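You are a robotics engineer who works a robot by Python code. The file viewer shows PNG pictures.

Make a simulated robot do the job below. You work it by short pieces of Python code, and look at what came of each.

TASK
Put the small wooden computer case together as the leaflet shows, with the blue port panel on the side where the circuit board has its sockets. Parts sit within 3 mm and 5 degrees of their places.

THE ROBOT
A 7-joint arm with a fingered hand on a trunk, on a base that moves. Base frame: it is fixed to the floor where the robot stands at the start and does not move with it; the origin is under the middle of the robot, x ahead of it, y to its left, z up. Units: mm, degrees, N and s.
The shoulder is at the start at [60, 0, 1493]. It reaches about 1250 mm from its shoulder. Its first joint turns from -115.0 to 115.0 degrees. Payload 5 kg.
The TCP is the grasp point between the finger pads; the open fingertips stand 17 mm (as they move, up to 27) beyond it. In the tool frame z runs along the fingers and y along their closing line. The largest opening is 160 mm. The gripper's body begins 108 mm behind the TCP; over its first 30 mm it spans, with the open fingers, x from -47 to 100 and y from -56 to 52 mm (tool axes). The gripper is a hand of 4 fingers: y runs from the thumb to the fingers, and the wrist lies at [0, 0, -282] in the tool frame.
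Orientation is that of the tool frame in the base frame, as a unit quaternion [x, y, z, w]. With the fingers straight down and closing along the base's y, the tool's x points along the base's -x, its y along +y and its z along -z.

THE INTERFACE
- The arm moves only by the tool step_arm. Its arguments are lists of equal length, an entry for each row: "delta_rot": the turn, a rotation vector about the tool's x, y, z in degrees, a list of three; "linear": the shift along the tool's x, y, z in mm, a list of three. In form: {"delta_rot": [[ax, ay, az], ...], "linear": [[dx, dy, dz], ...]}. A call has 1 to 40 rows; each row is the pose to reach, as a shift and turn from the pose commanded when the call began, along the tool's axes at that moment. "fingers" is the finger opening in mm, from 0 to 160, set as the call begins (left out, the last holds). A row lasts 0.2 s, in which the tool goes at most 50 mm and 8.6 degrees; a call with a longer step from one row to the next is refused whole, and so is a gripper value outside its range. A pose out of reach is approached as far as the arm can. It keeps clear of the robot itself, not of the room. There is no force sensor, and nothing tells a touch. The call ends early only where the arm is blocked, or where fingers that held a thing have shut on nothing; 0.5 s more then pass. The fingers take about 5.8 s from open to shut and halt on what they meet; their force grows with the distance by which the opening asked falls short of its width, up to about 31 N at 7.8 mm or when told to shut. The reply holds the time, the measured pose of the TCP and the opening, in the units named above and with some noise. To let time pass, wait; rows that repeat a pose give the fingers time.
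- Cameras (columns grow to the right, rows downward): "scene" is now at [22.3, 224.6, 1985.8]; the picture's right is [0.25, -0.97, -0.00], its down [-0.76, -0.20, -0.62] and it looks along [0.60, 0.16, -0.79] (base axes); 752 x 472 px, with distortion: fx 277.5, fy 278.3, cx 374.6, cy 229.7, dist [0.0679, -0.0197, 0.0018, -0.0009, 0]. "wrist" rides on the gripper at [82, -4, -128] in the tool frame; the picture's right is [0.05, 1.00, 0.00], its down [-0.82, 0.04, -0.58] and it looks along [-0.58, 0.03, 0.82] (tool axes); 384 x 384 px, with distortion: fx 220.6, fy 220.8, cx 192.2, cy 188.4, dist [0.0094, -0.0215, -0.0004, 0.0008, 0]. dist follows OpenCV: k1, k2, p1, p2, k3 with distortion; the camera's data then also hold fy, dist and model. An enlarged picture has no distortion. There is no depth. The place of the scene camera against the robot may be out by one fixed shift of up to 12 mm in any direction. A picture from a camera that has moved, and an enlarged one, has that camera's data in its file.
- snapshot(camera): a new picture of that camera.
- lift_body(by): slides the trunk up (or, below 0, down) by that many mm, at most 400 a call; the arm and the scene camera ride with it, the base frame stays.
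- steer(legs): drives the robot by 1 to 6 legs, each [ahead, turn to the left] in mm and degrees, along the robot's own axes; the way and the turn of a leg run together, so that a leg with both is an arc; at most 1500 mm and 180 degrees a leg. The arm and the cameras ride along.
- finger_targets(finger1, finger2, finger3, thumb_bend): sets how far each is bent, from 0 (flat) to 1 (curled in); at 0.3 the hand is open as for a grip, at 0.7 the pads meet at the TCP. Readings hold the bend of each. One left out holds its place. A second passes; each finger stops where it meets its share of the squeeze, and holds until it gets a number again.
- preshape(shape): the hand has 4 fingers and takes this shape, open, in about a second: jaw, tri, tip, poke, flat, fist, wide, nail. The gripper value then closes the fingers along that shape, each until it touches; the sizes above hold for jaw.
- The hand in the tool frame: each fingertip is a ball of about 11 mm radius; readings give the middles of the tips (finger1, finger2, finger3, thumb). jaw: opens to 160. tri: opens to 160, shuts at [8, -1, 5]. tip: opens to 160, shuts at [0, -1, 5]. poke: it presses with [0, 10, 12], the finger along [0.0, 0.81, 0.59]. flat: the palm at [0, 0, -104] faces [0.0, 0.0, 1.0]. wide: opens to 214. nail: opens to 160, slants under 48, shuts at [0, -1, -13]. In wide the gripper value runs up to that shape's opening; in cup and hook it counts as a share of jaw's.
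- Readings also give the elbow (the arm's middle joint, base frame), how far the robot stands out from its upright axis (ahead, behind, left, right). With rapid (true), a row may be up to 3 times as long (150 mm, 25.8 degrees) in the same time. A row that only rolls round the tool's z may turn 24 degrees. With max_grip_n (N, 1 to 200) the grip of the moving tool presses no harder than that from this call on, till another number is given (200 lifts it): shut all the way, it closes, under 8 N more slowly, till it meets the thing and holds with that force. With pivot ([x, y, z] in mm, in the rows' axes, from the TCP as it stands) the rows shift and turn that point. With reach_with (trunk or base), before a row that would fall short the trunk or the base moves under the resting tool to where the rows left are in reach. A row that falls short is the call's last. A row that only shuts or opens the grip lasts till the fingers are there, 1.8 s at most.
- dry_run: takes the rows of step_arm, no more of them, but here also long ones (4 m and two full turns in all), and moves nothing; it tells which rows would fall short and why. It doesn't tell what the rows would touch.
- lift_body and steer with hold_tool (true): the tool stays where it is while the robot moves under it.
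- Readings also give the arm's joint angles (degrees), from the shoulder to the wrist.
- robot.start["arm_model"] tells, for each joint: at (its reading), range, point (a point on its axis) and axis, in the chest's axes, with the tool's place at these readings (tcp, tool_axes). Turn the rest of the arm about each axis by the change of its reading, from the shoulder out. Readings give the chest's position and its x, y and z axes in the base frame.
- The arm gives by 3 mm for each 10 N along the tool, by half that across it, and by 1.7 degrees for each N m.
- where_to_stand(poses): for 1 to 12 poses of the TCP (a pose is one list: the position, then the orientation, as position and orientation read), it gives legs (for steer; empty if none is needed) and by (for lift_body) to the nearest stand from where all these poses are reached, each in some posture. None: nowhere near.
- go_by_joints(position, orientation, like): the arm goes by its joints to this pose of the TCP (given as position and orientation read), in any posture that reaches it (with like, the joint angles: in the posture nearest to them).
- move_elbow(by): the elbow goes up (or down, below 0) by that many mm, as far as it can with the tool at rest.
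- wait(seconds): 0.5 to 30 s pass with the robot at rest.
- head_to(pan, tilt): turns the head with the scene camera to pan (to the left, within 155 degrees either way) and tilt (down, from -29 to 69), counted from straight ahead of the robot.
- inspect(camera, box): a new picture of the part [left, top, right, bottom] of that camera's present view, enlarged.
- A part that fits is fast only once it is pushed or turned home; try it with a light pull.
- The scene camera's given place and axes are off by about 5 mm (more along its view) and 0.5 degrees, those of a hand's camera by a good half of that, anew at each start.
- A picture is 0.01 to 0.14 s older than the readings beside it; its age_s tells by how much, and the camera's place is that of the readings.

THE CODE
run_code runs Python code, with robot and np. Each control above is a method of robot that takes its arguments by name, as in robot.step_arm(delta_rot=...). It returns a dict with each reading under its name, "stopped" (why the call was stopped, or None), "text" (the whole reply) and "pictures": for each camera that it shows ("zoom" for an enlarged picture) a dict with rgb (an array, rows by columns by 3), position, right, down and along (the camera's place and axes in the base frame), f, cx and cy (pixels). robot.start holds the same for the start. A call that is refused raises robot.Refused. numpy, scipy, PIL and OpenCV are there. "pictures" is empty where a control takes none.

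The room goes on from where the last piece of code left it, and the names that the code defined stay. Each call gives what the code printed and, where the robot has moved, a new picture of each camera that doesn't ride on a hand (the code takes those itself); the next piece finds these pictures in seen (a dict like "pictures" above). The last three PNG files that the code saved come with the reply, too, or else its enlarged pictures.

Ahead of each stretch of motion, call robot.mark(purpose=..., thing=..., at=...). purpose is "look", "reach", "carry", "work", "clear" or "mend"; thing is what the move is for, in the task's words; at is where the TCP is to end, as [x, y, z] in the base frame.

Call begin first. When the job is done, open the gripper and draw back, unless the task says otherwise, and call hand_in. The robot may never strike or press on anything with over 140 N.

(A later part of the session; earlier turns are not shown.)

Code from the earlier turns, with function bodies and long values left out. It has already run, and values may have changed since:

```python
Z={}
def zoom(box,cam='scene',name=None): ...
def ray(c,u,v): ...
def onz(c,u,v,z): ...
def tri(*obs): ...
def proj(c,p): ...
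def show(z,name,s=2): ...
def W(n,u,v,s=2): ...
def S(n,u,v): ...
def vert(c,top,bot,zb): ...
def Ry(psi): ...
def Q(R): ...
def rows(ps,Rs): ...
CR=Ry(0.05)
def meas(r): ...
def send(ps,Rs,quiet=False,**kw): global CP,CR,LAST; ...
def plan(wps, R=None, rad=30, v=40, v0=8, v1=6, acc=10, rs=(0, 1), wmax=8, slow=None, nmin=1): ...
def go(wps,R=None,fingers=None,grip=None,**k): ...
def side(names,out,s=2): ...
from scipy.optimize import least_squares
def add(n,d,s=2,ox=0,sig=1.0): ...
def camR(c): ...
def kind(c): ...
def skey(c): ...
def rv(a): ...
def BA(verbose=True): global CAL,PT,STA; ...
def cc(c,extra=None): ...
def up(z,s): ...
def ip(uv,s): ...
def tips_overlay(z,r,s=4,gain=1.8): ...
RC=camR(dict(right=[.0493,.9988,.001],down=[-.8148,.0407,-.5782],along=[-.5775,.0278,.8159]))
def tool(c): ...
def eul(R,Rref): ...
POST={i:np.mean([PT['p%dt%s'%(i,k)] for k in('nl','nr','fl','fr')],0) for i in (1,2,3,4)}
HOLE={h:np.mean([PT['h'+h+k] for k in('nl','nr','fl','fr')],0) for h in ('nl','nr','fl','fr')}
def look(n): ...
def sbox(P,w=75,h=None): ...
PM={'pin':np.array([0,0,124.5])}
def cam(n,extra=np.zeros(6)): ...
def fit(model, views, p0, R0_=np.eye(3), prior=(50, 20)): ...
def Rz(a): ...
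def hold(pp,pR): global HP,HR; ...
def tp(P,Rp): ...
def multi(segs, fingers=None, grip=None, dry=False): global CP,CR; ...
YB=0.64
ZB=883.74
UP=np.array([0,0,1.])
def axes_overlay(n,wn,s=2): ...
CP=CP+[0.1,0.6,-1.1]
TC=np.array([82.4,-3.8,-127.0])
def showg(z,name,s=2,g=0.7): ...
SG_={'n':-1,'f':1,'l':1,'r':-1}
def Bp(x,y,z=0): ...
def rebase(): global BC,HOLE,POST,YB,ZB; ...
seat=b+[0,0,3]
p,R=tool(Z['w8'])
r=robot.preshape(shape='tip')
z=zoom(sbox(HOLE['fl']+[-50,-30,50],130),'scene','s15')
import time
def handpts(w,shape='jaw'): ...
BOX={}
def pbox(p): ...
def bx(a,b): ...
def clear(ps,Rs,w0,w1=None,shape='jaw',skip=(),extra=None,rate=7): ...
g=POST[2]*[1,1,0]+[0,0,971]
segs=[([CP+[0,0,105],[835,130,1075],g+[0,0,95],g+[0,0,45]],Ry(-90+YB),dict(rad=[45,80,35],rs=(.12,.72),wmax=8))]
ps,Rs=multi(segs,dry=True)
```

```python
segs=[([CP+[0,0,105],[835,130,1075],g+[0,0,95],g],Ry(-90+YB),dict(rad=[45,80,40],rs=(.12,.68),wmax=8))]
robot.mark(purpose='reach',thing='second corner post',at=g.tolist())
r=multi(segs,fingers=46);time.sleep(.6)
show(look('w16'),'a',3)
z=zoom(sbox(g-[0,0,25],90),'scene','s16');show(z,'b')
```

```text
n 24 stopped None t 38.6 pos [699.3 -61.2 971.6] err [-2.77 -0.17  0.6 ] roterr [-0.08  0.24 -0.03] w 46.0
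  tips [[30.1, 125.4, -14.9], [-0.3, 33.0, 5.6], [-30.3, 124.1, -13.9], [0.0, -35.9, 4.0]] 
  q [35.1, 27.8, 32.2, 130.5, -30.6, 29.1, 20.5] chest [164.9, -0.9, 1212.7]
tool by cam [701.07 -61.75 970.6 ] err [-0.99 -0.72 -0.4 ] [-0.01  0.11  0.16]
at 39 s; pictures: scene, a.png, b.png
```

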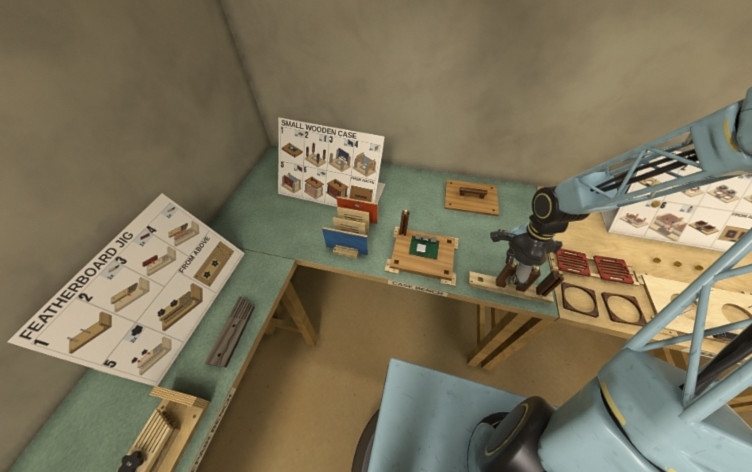

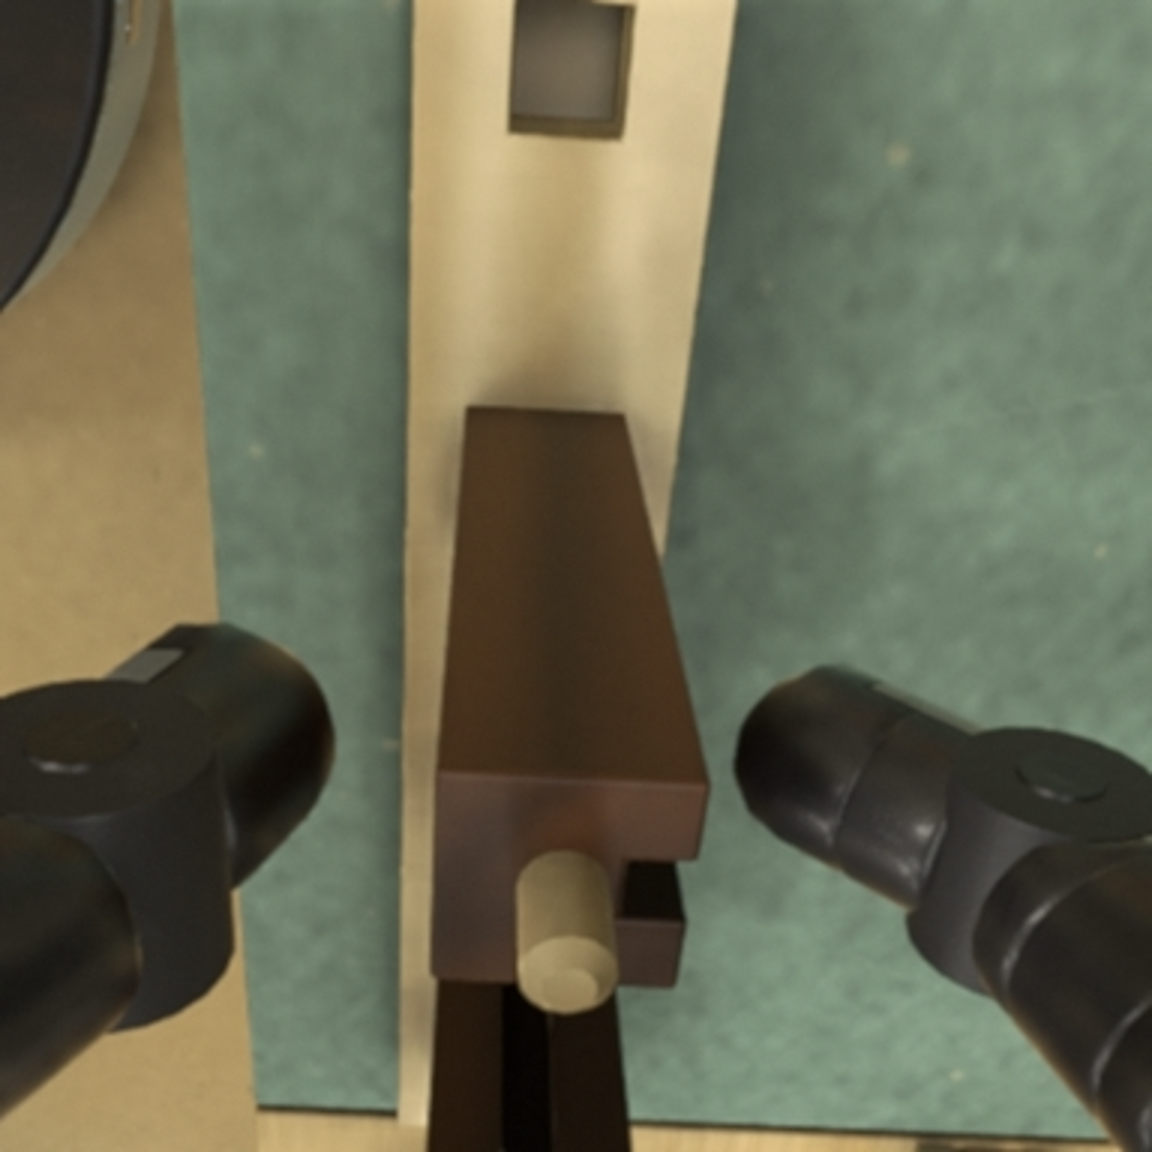

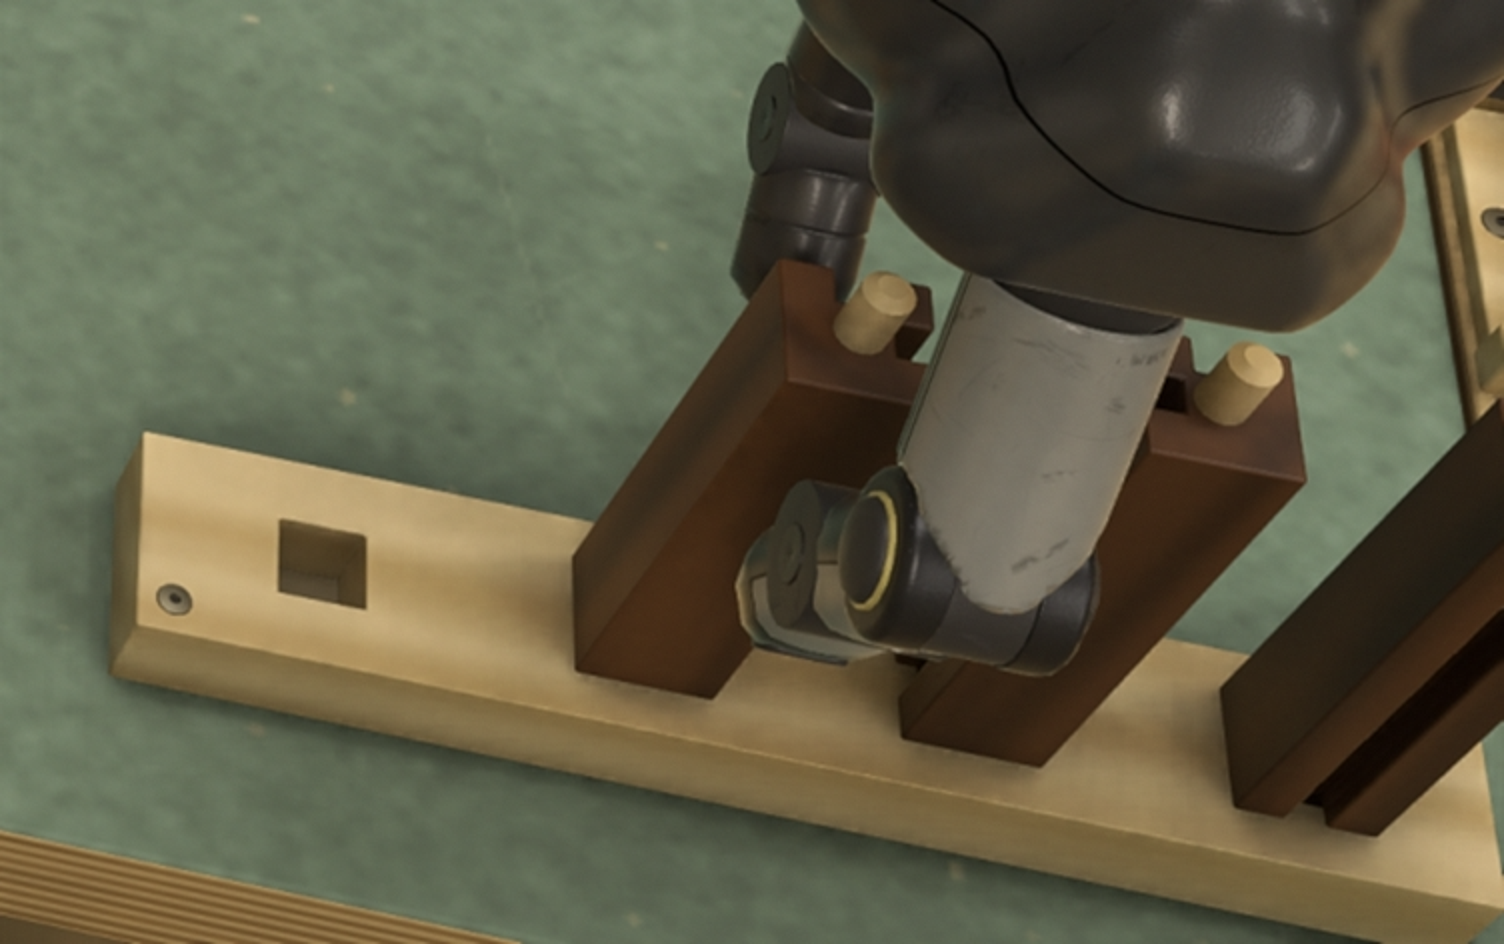

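```python
def camfit(views):
    def res(x):
        out=[x/[.6,.6,.6,.1,.1,.1]]
        for n,s,ox,so in views:
            c=cam(n,x)
            for k,(u,v) in so.items(): out.append((proj(c,PT[k])-[(u-ox+.5)/s-.5,(v+.5)/s-.5])/.6)
        return np.concatenate(out)
    sol=least_squares(res,np.zeros(6),loss='soft_l1',f_scale=2);x=sol.x
    c=Z[views[0][0]];Rc=camR(c);R=Rc@rv(x[3:])@RC.T;p=c['position']+Rc@x[:3]-R@TC
    print('cam',x,'res',sol.fun[6:].round(1),'\n tool',p,'err',p-CP,eul(R,CR));return x,p,R
x,p,R=camfit([('w16',3,0,dict(p2tnl=(439,770),p2tfl=(710,782),p2tnr=(432,978),p2tfr=(676,988),p2bnl=(467,405),p2bfl=(624,413),pin2=(569,989)))])
mid=onz(cam('w16',x),*W('w16',534.5,755,3)[1:],p[2]-5);print('mid',mid,'post',POST[2])
d=np.clip(POST[2]-[0.5,0,0]-[mid[0],p[1],0],-2.5,2.5)*[1,1,0];print(d)
r=send([CP+d]*5,[CR]*5,fingers=0,max_grip_n=16);time.sleep(.6)
show(look('w17'),'a',3)
z=zoom(sbox(g-[0,0,25],90),'scene','s17');show(z,'b')
```

```text
cam [-1.2   0.37 -0.87  0.05 -0.04  0.02] res [-0.8  0.2  0.1  0.9 -0.5 -0.   0.6  0.6 -0.1 -1.   0.4 -0.3  0.1 -0.7] 
 tool [699.76 -61.52 971.45] err [-2.3  -0.49  0.45] [0.04 0.13 0.12]
mid [699.61 -61.14 966.45] post [702.07 -61.03 990.9 ]
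[1.96 0.49 0.  ]
n 5 stopped None t 40.1 pos [702.1 -60.4 972.4] err [-1.92  0.14  1.4 ] roterr [-0.08  0.08 -0.03] w 22.1
  tips [[28.8, 122.2, -13.2], [0.1, 23.3, 5.5], [-29.4, 120.2, -10.5], [0.0, -22.4, 3.9]] 
  q [34.8, 27.9, 32.1, 130.2, -30.6, 29.3, 20.7] chest [164.9, -1.0, 1212.7]
tool by cam [703.22 -61.74 972.77] err [-0.81 -1.2   1.77] [0.09 0.01 0.11]
at 40 s; pictures: scene, a.png, b.png
```

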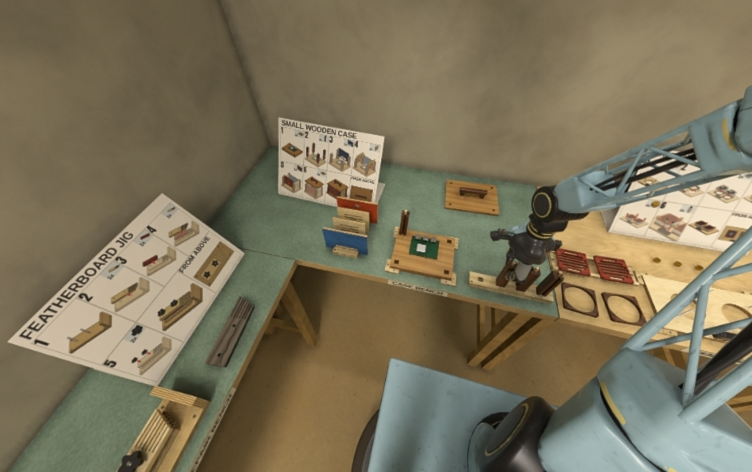

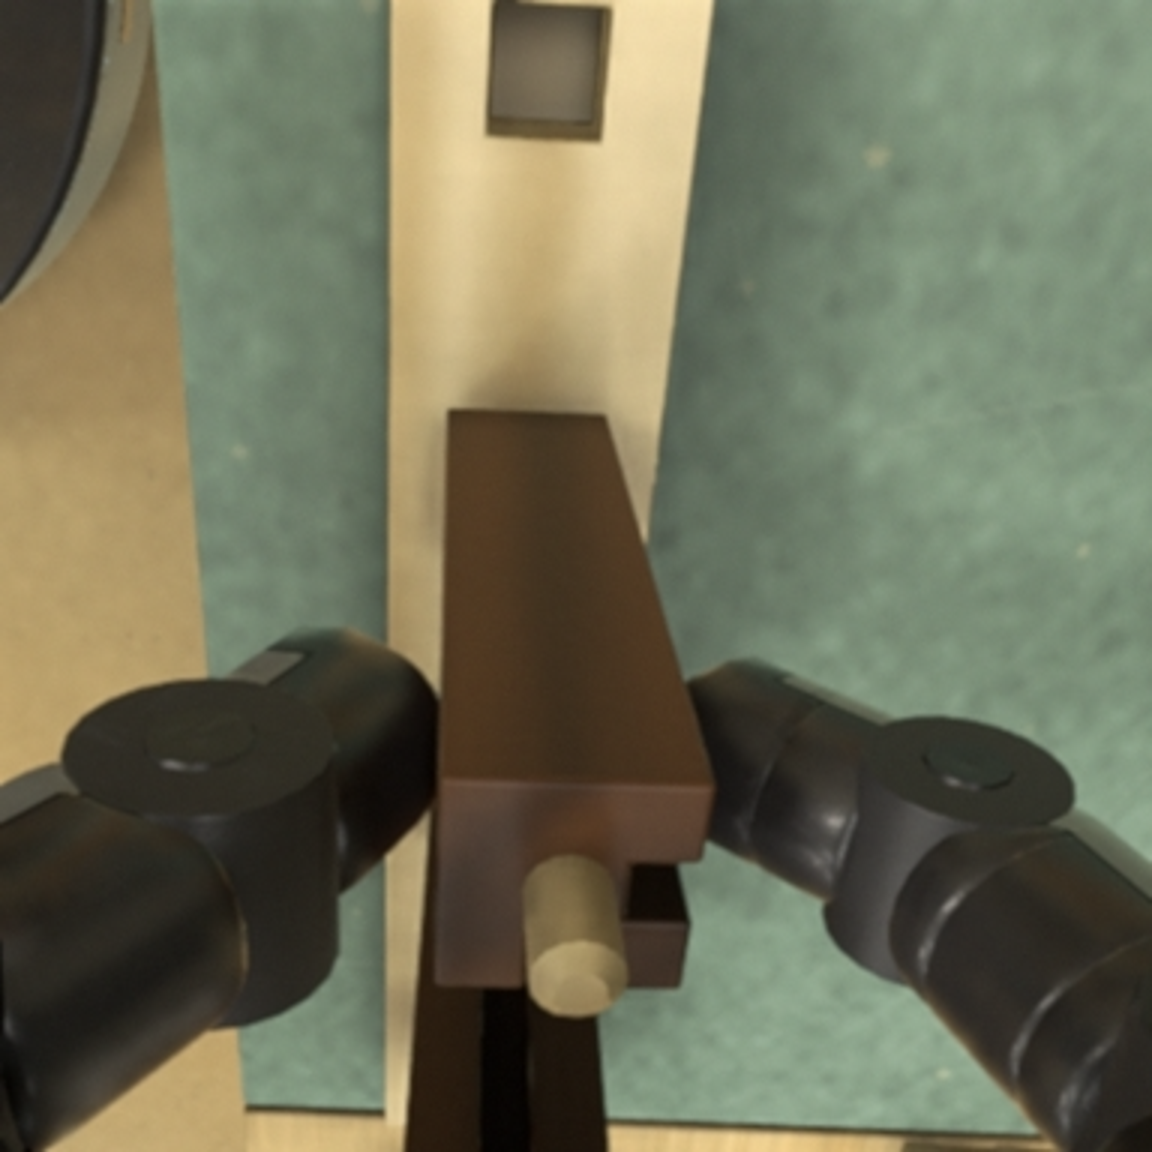

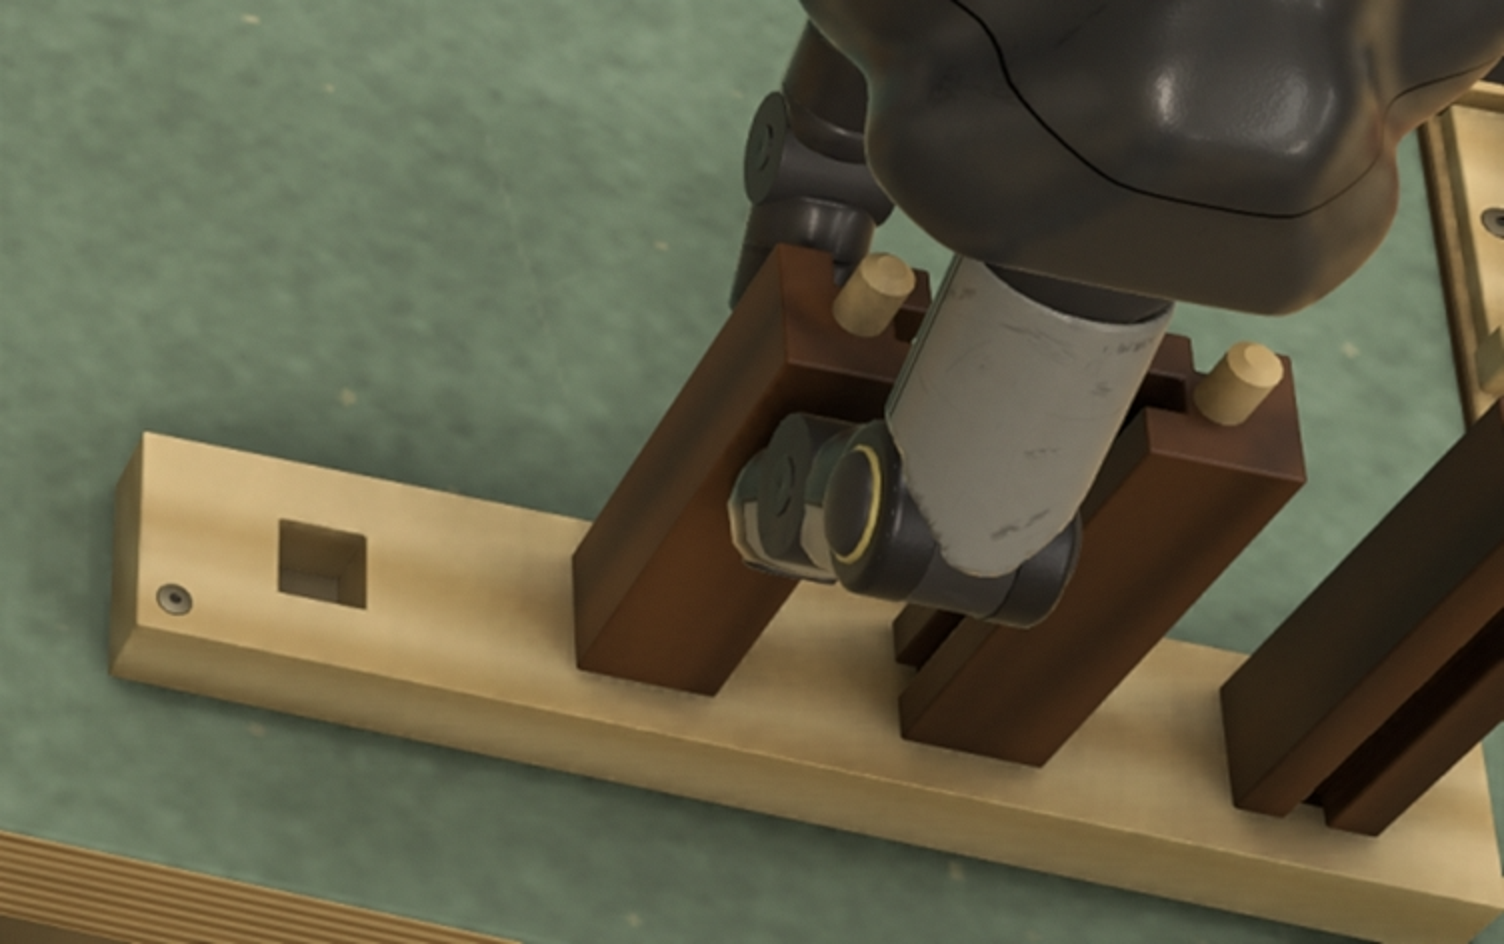

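```python
robot.mark(purpose='carry',thing='second corner post',at=(HOLE['nl']+[0,0,90]).tolist())
b=CP.copy()
r=send([b+[-2,0,1.5],b+[-2.2,0,6],b+[-2.2,0,11]],[CR]*3);time.sleep(.4)
show(look('w18'),'a',3)
z=zoom(sbox(g-[0,0,25],90),'scene','s18');show(z,'b')
```

```text
n 3 stopped None t 41.2 pos [699.9 -61.2 983.6] err [-1.92 -0.66  1.6 ] roterr [0.08 0.08 0.05] w 22.5
  tips [[30.8, 98.8, 3.1], [-0.2, 21.2, 5.3], [-29.7, 104.4, -0.1], [0.3, -20.9, 3.1]] 
  q [36.0, 26.5, 33.3, 130.3, -29.1, 30.3, 19.3] chest [164.8, -1.0, 1212.7]
tool by cam [701.47 -60.17 983.94] err [-0.36  0.37  1.94] [ 0.12 -0.15  0.18]
at 41 s; pictures: scene, a.png, b.png
```

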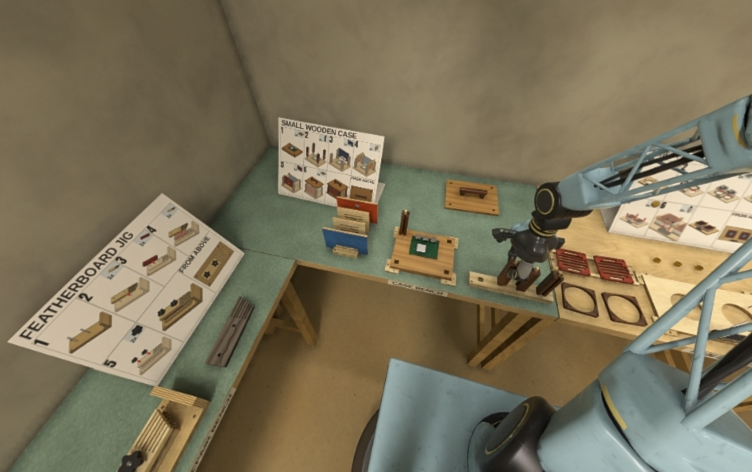

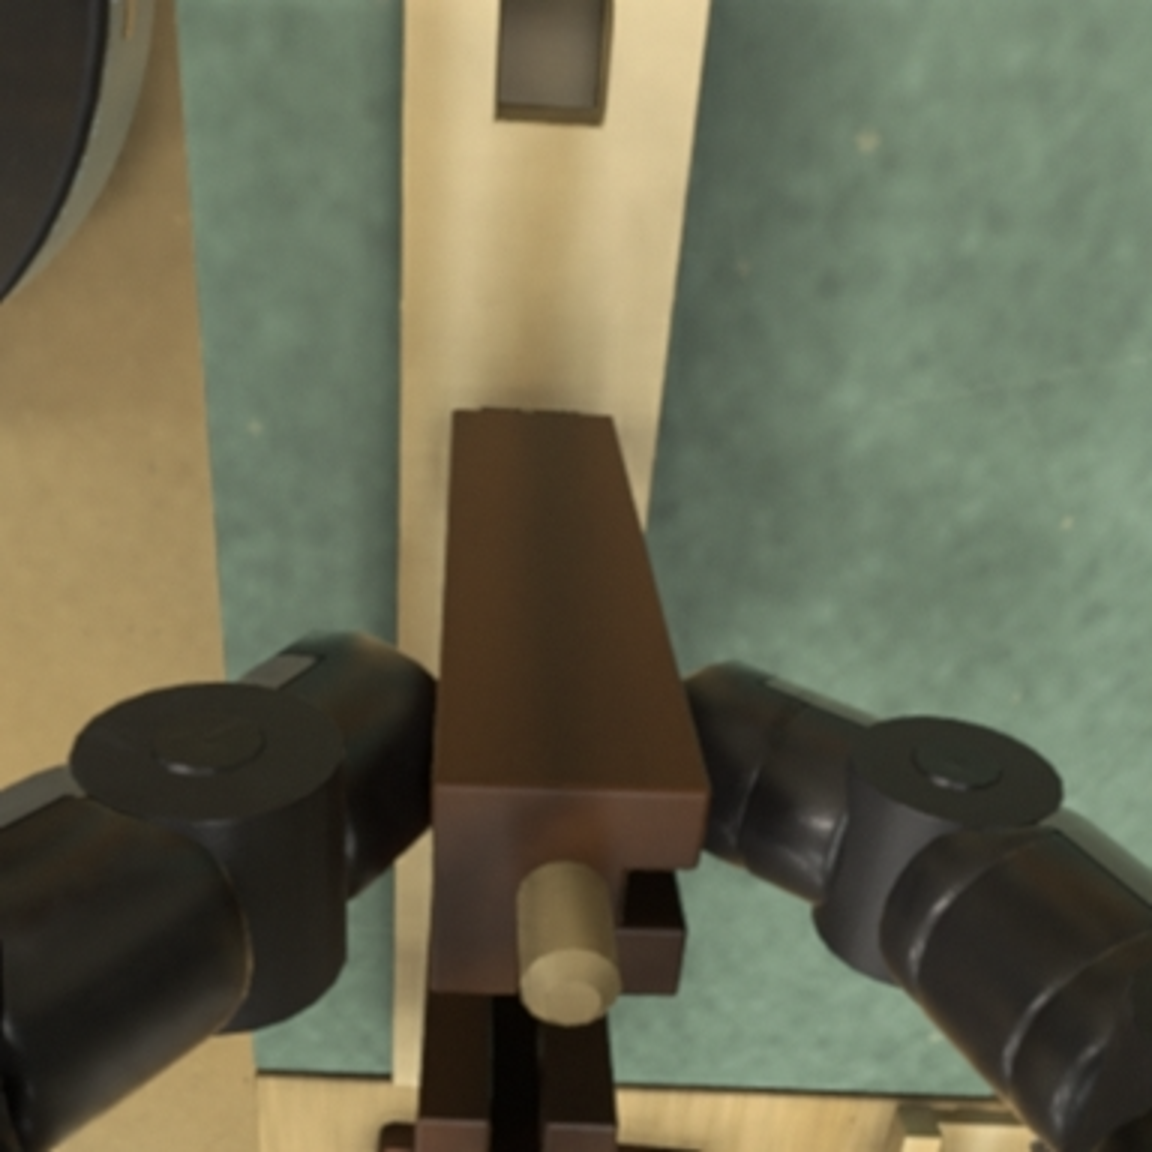

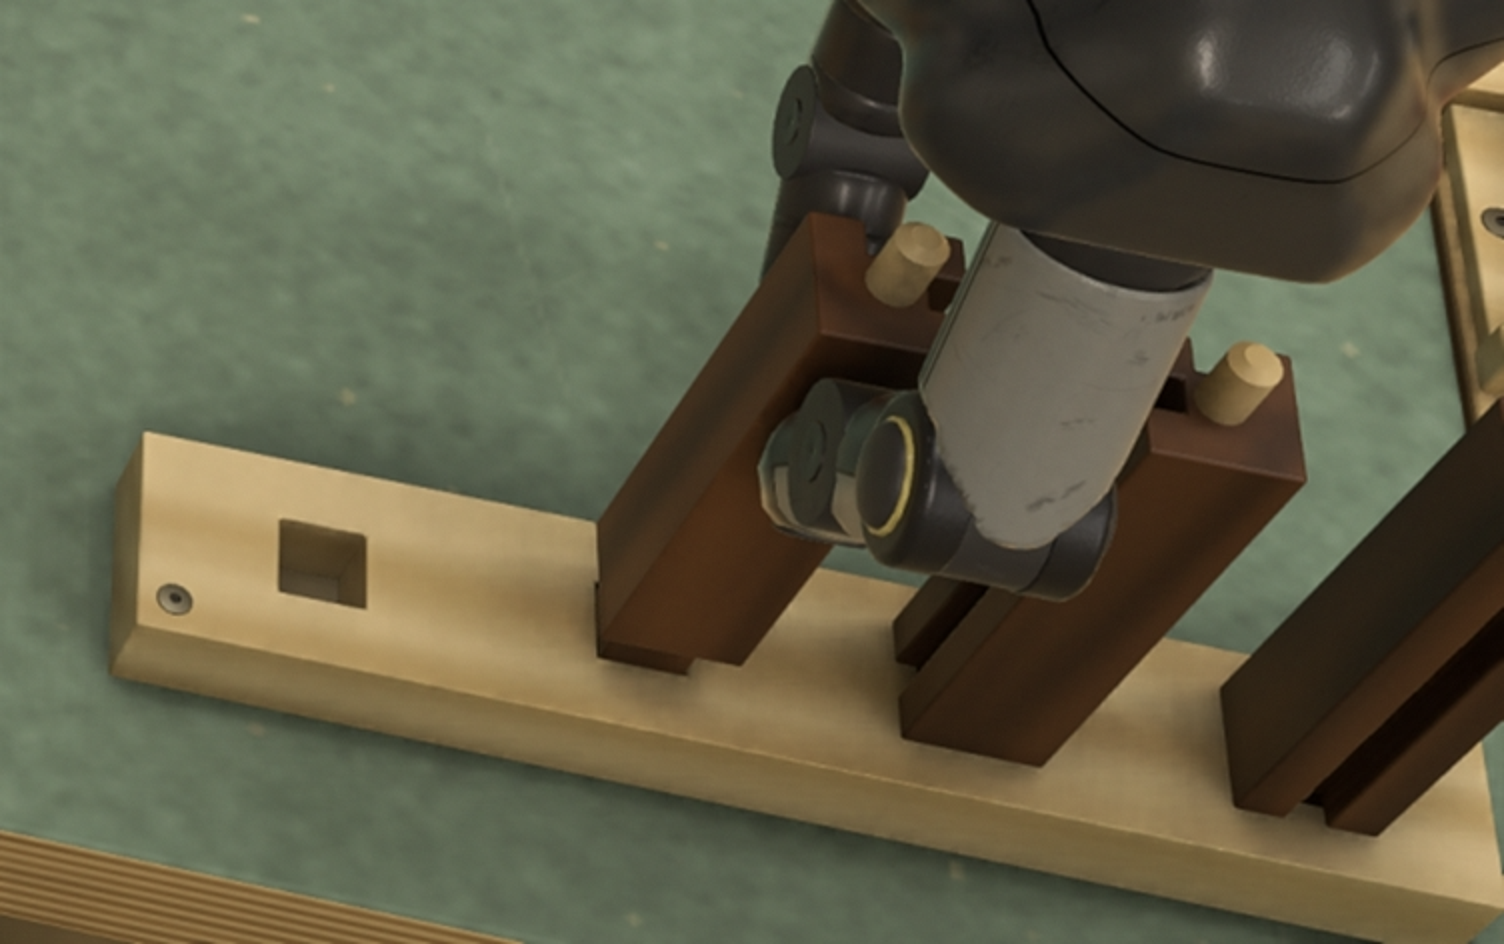

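```python
b=CP.copy()
r=send([b+[0,0,6],b+[0,0,14],b+[0,0,20]],[CR]*3);time.sleep(.8)
show(look('w19'),'a',3)
z=zoom(sbox(g-[0,0,10],90),'scene','s19');show(z,'b')
```

```text
n 3 stopped None t 42.3 pos [ 702.5  -60.4 1003.5] err [0.68 0.14 1.5 ] roterr [ 0.08  0.08 -0.03] w 22.5
  tips [[29.9, 94.7, 4.1], [-0.2, 21.2, 5.3], [-30.2, 99.9, 2.9], [0.3, -20.9, 3.1]] 
  q [37.8, 24.6, 35.3, 129.8, -26.5, 32.6, 17.0] chest [165.0, -0.9, 1212.7]
tool by cam [ 701.79  -61.71 1003.15] err [-0.03 -1.17  1.15] [0.1  0.01 0.1 ]
at 42 s; pictures: scene, a.png, b.png
```

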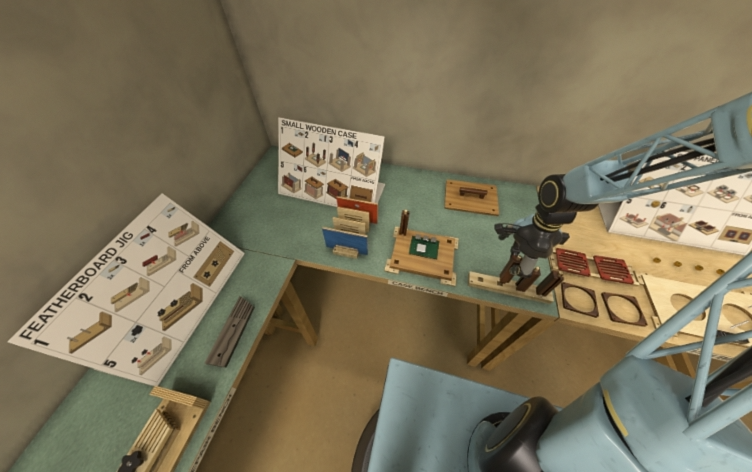

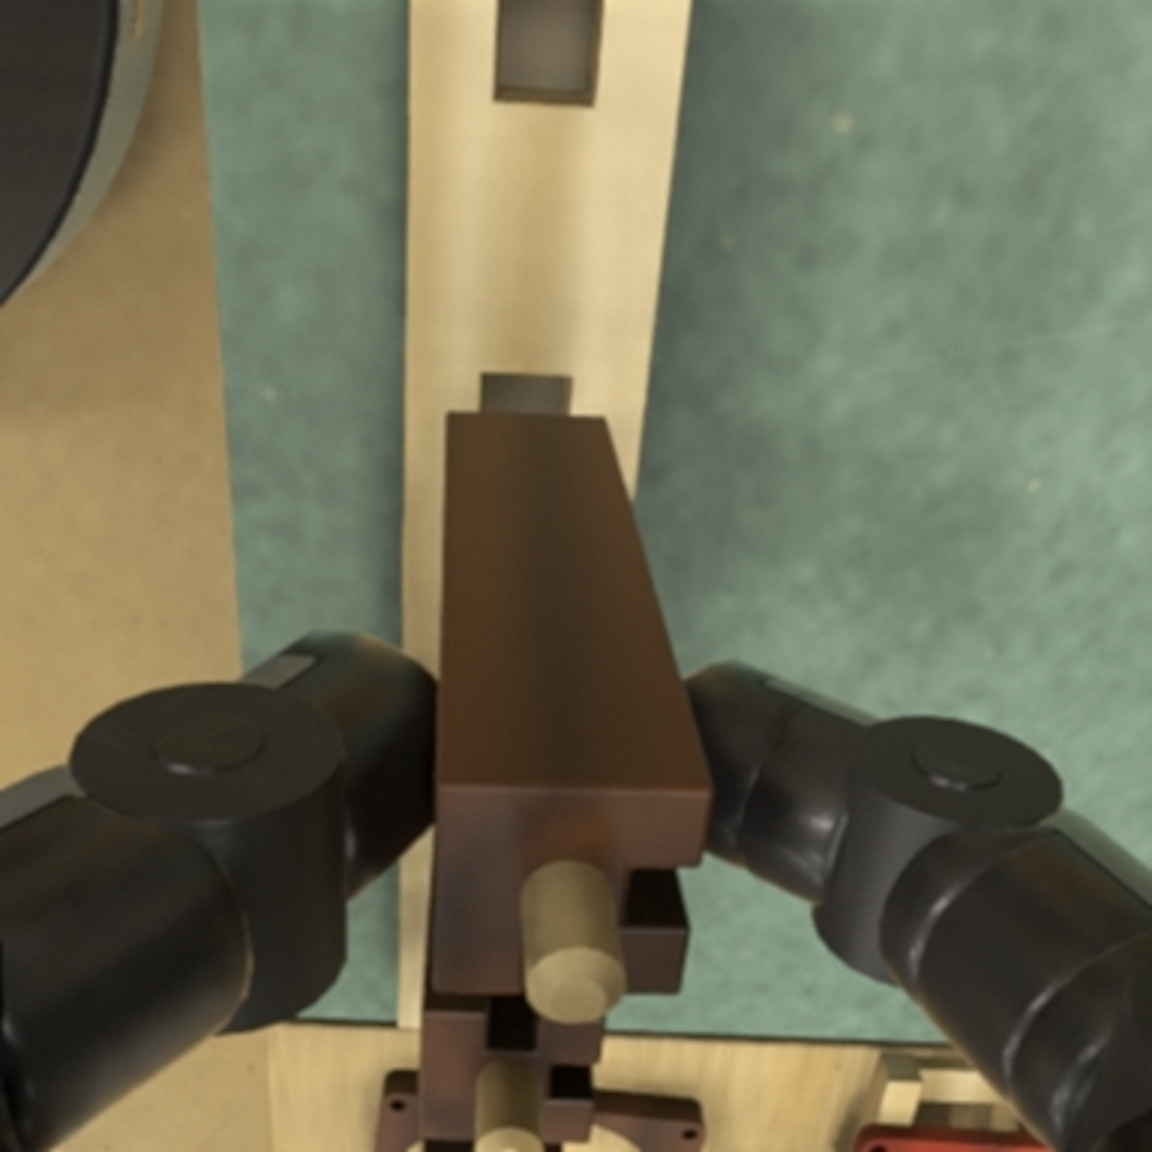

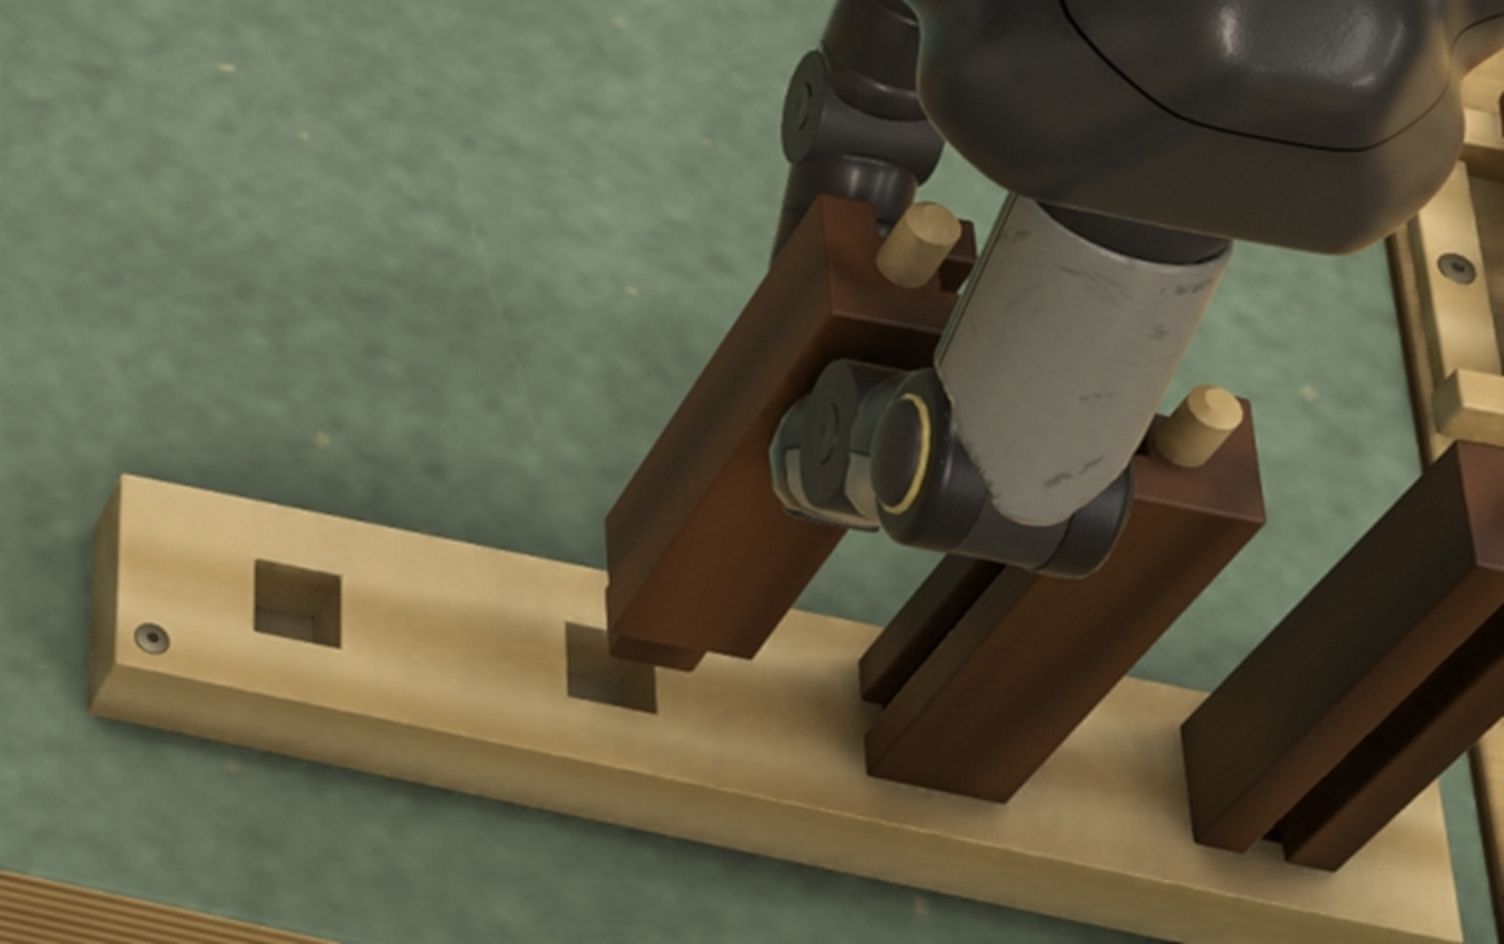

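```python
for i,c0 in ((1,POST[1]),(2,POST[2]),(3,POST[3]),(4,POST[4])):
    for k in ('nl','nr','fl','fr'): PT['r%d%s'%(i,k)]=c0*[1,1,0]+ZB*UP+Rz(YB)@[8.5*SG_[k[0]],8.5*SG_[k[1]],0]
V=[('w19',3,0,dict(tnl=(438,784),tfl=(713,792),tnr=(432,991),tfr=(682,994),bnl=(447,411),bfl=(605,418),pin=(577,999)),dict(r1nr=(493,101),r1fr=(595,107),r2nl=(481,372),r2fl=(573,376))),
('s19',2,0,dict(tnl=(830,314),tfl=(820,194),bnl=(611,633),bnr=(752,660),bfl=(605,520),pin=(938,220),enr=(693,672)),dict(rsL=(152,638),rtfl=(123,473),p3tnr=(1266,522),p3bnl=(867,774),p3bnr=(1006,803),r2nl=(567,696),r2nr=(658,714)))]
pp,pR=fit(PM,V,POST[2]-[0,0,78]);hold(pp,pR)
b,Rb=tp(HOLE['nl'],Rz(YB));print(b,eul(Rb,CR))
segs=[([CP+[0,25,30],b+[0,0,62],b+22*UP],Rb,dict(rad=[40,22],v=36,v0=6,v1=3,acc=8))]
ps,Rs=multi(segs,dry=True)
if clear(ps,Rs,26,26,'tip',skip=('p2',))>2:
    r=multi(segs);time.sleep(.8)
    show(look('w20'),'a',3)
    z=zoom(sbox(HOLE['nl']+[0,0,60],70),'scene','s20');showg(z,'b')
```

```text
pose [701.57 -62.05 914.35] rot [-0.22  1.41  1.15] sd [0.22 0.16 0.33 0.08 0.09 0.26]
 cam [[-0.1, 0.1, 0.03, -0.01, -0.01, 0.0], [-0.06, -0.02, -0.01, -0.03, 0.03, 0.04]] 
 res [ 0.  -0.4 -0.2 -1.1  0.9  0.4 -1.5  1.1  0.3 -0.   1.2 -0.6 -0.1  0.  -0.8  0.1  0.6  0.2 -0.6 -0.1  0.4  0.5  1.3 -0.  -0.1  0.6  0.9 -0.2  0.   0.   0.3
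 -0.8 -0.8 -1.3 -1.   2.7 -0.   0.5 -1.2 -0.1 -0.7 -0.1  0.2  0.7 -1.2 -0.1  1.5 -0.5  0.7 -0.1]
held at [-1.5  -0.27 87.65]
[696.07 280.08 969.09] [ 0.23 -1.41 -0.47]
15 every row is in reach
fingertips at the last pose, as now bent (base frame): [[792.0, 310.0, 991.0], [718.0, 280.0, 988.0], [797.0, 250.0, 991.0], [676.0, 279.0, 988.0]]
clear {'p3': (38.8, 0), 'fl': (10.1, 14)}
n 15 stopped None t 45.9 pos [695.5 280.7 992. ] err [-0.57  0.62  0.91] roterr [ 0.26 -0.04 -0.21] w 22.5
  tips [[29.9, 94.7, 4.1], [-0.2, 21.2, 5.3], [-30.8, 95.0, 4.2], [0.3, -20.9, 3.1]] 
  q [-2.7, 30.6, 34.0, 121.6, -30.6, 34.7, 58.3] chest [165.0, -0.8, 1212.4]
tool by cam [696.67 280.64 992.21] err [0.61 0.55 1.12] [ 0.29 -0.07 -0.15]
at 46 s; pictures: scene, a.png, b.png
```

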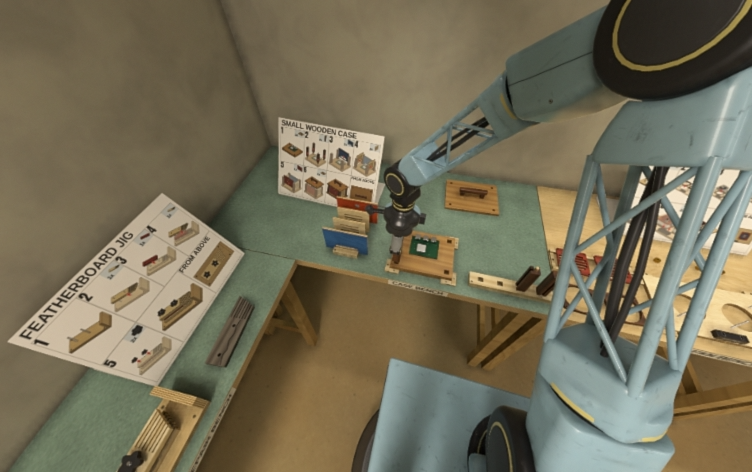

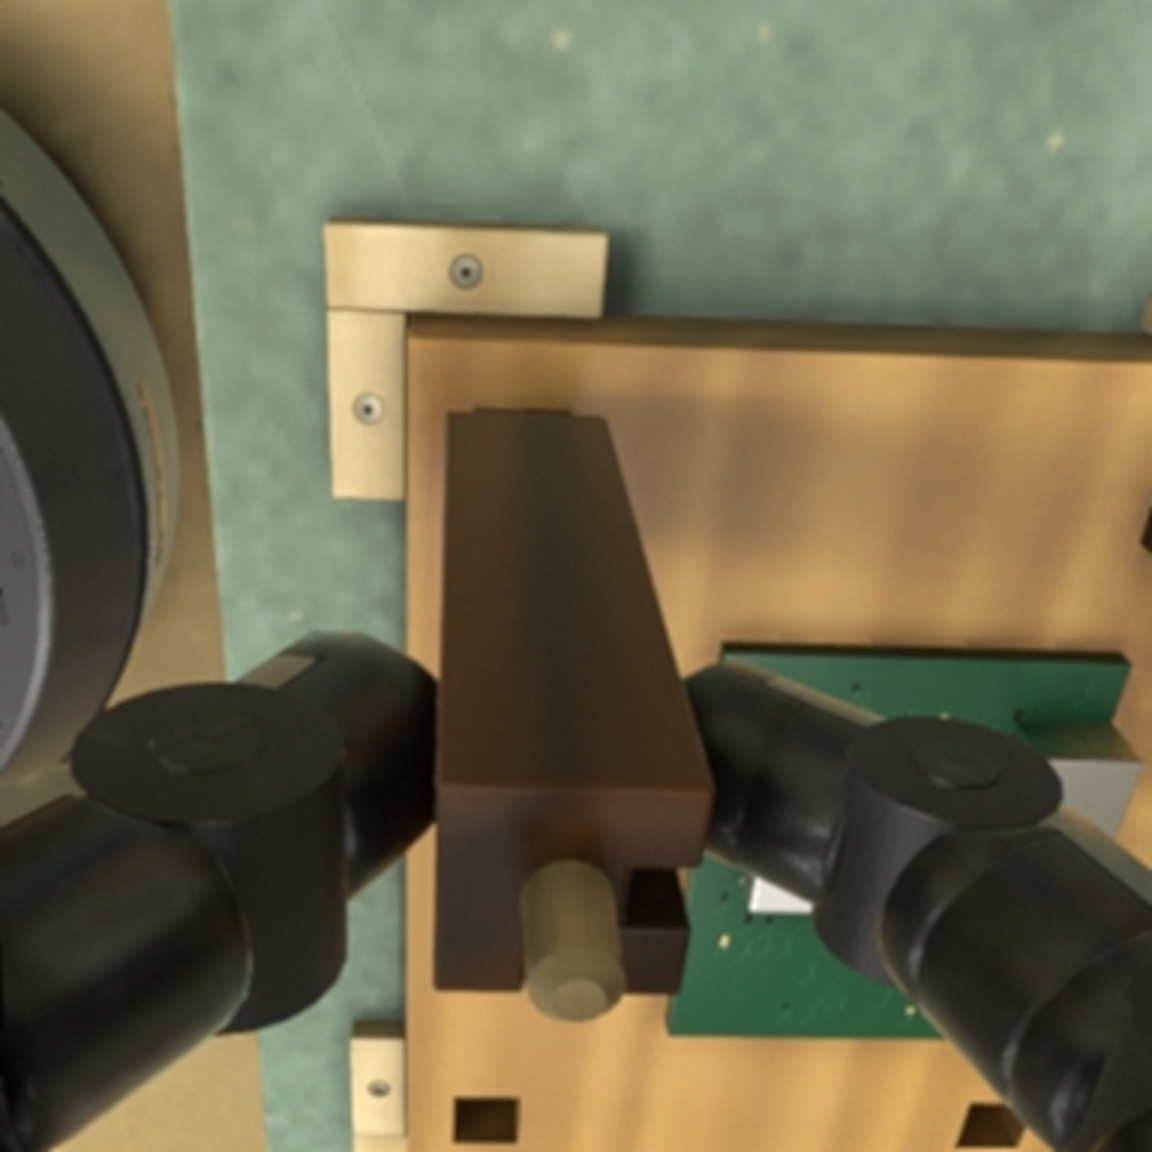

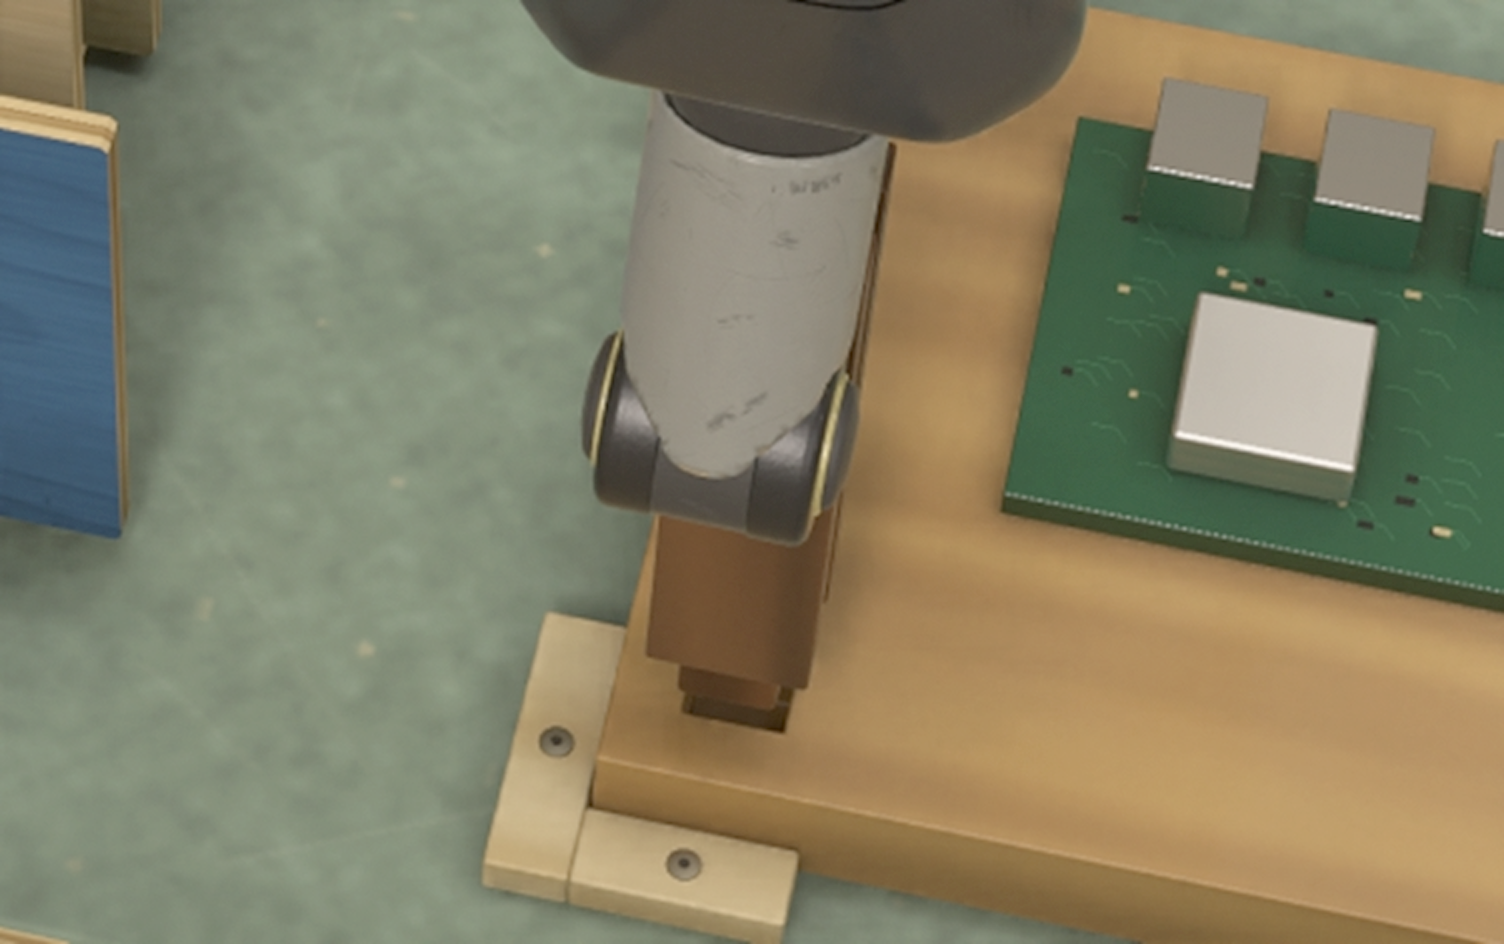

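```python
V=[('w20',3,0,dict(tnl=(439,784),tfl=(714,790),tnr=(434,989),tfr=(682,993),bnl=(447,410),bfl=(606,418),pin=(577,997)),dict(sLn=(465,271),sNl=(368,408),hnlnl=(472,407),hnlfl=(572,410),cnl=(410,336),hnrnl=(454,1097),hnrfl=(520,1097),hnrnr=(452,1142),hnrfr=(517,1143),qpcb=(1130,662),qsfl=(1141,761))),
('s20',2,0,dict(bnl=(646,657),bnr=(807,688),enl=(678,690),enr=(777,709)),dict(hnlnl=(682,713),hnlnr=(785,732),sLn=(556,742),sNl=(684,864),cnl=(596,757),qpcb=(1079,117),qpad=(1124,288)))]
pp,pR=fit(PM,V,HOLE['nl']+22*UP);print('tenon end - hole',pp+pR@[0,0,-17]-HOLE['nl'])
z=zoom(sbox(HOLE['nl']+[0,0,10],40),'scene','s20b');showg(z,'b')
z=zoom([165,85,229,149],'wrist','w20b');showg(z,'a',3)
```

```text
pose [697.96 280.31 903.2 ] rot [0.13 0.06 0.71] sd [0.21 0.12 0.36 0.16 0.13 0.29]
 cam [[-0.19, 0.29, -0.05, -0.02, -0.02, -0.0], [-0.62, 0.3, -0.07, -0.05, -0.02, -0.07]] 
 res [-0.  -0.6 -0.8 -0.8  0.8  0.9 -0.9  0.6  0.3  1.1  0.5 -0.5  0.5  0.1 -0.2  0.8 -0.1  0.1  0.2 -0.4 -1.7 -0.3 -1.5  1.  -0.9 -1.1  0.4 -0.6 -0.5  0.2  0.3
  0.   1.3  0.4  1.3 -0.2  1.  -1.9  0.1 -0.4  0.2  0.7 -2.1  1.4 -1.6 -0.5 -0.4  1.6  1.5  0.8  0.3  0.3  0.9  0.6 -0.3 -1.3 -0.6 -0.9]
tenon end - hole [-0.02  1.42  4.74]
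at 46 s; pictures: b.png, a.png
```

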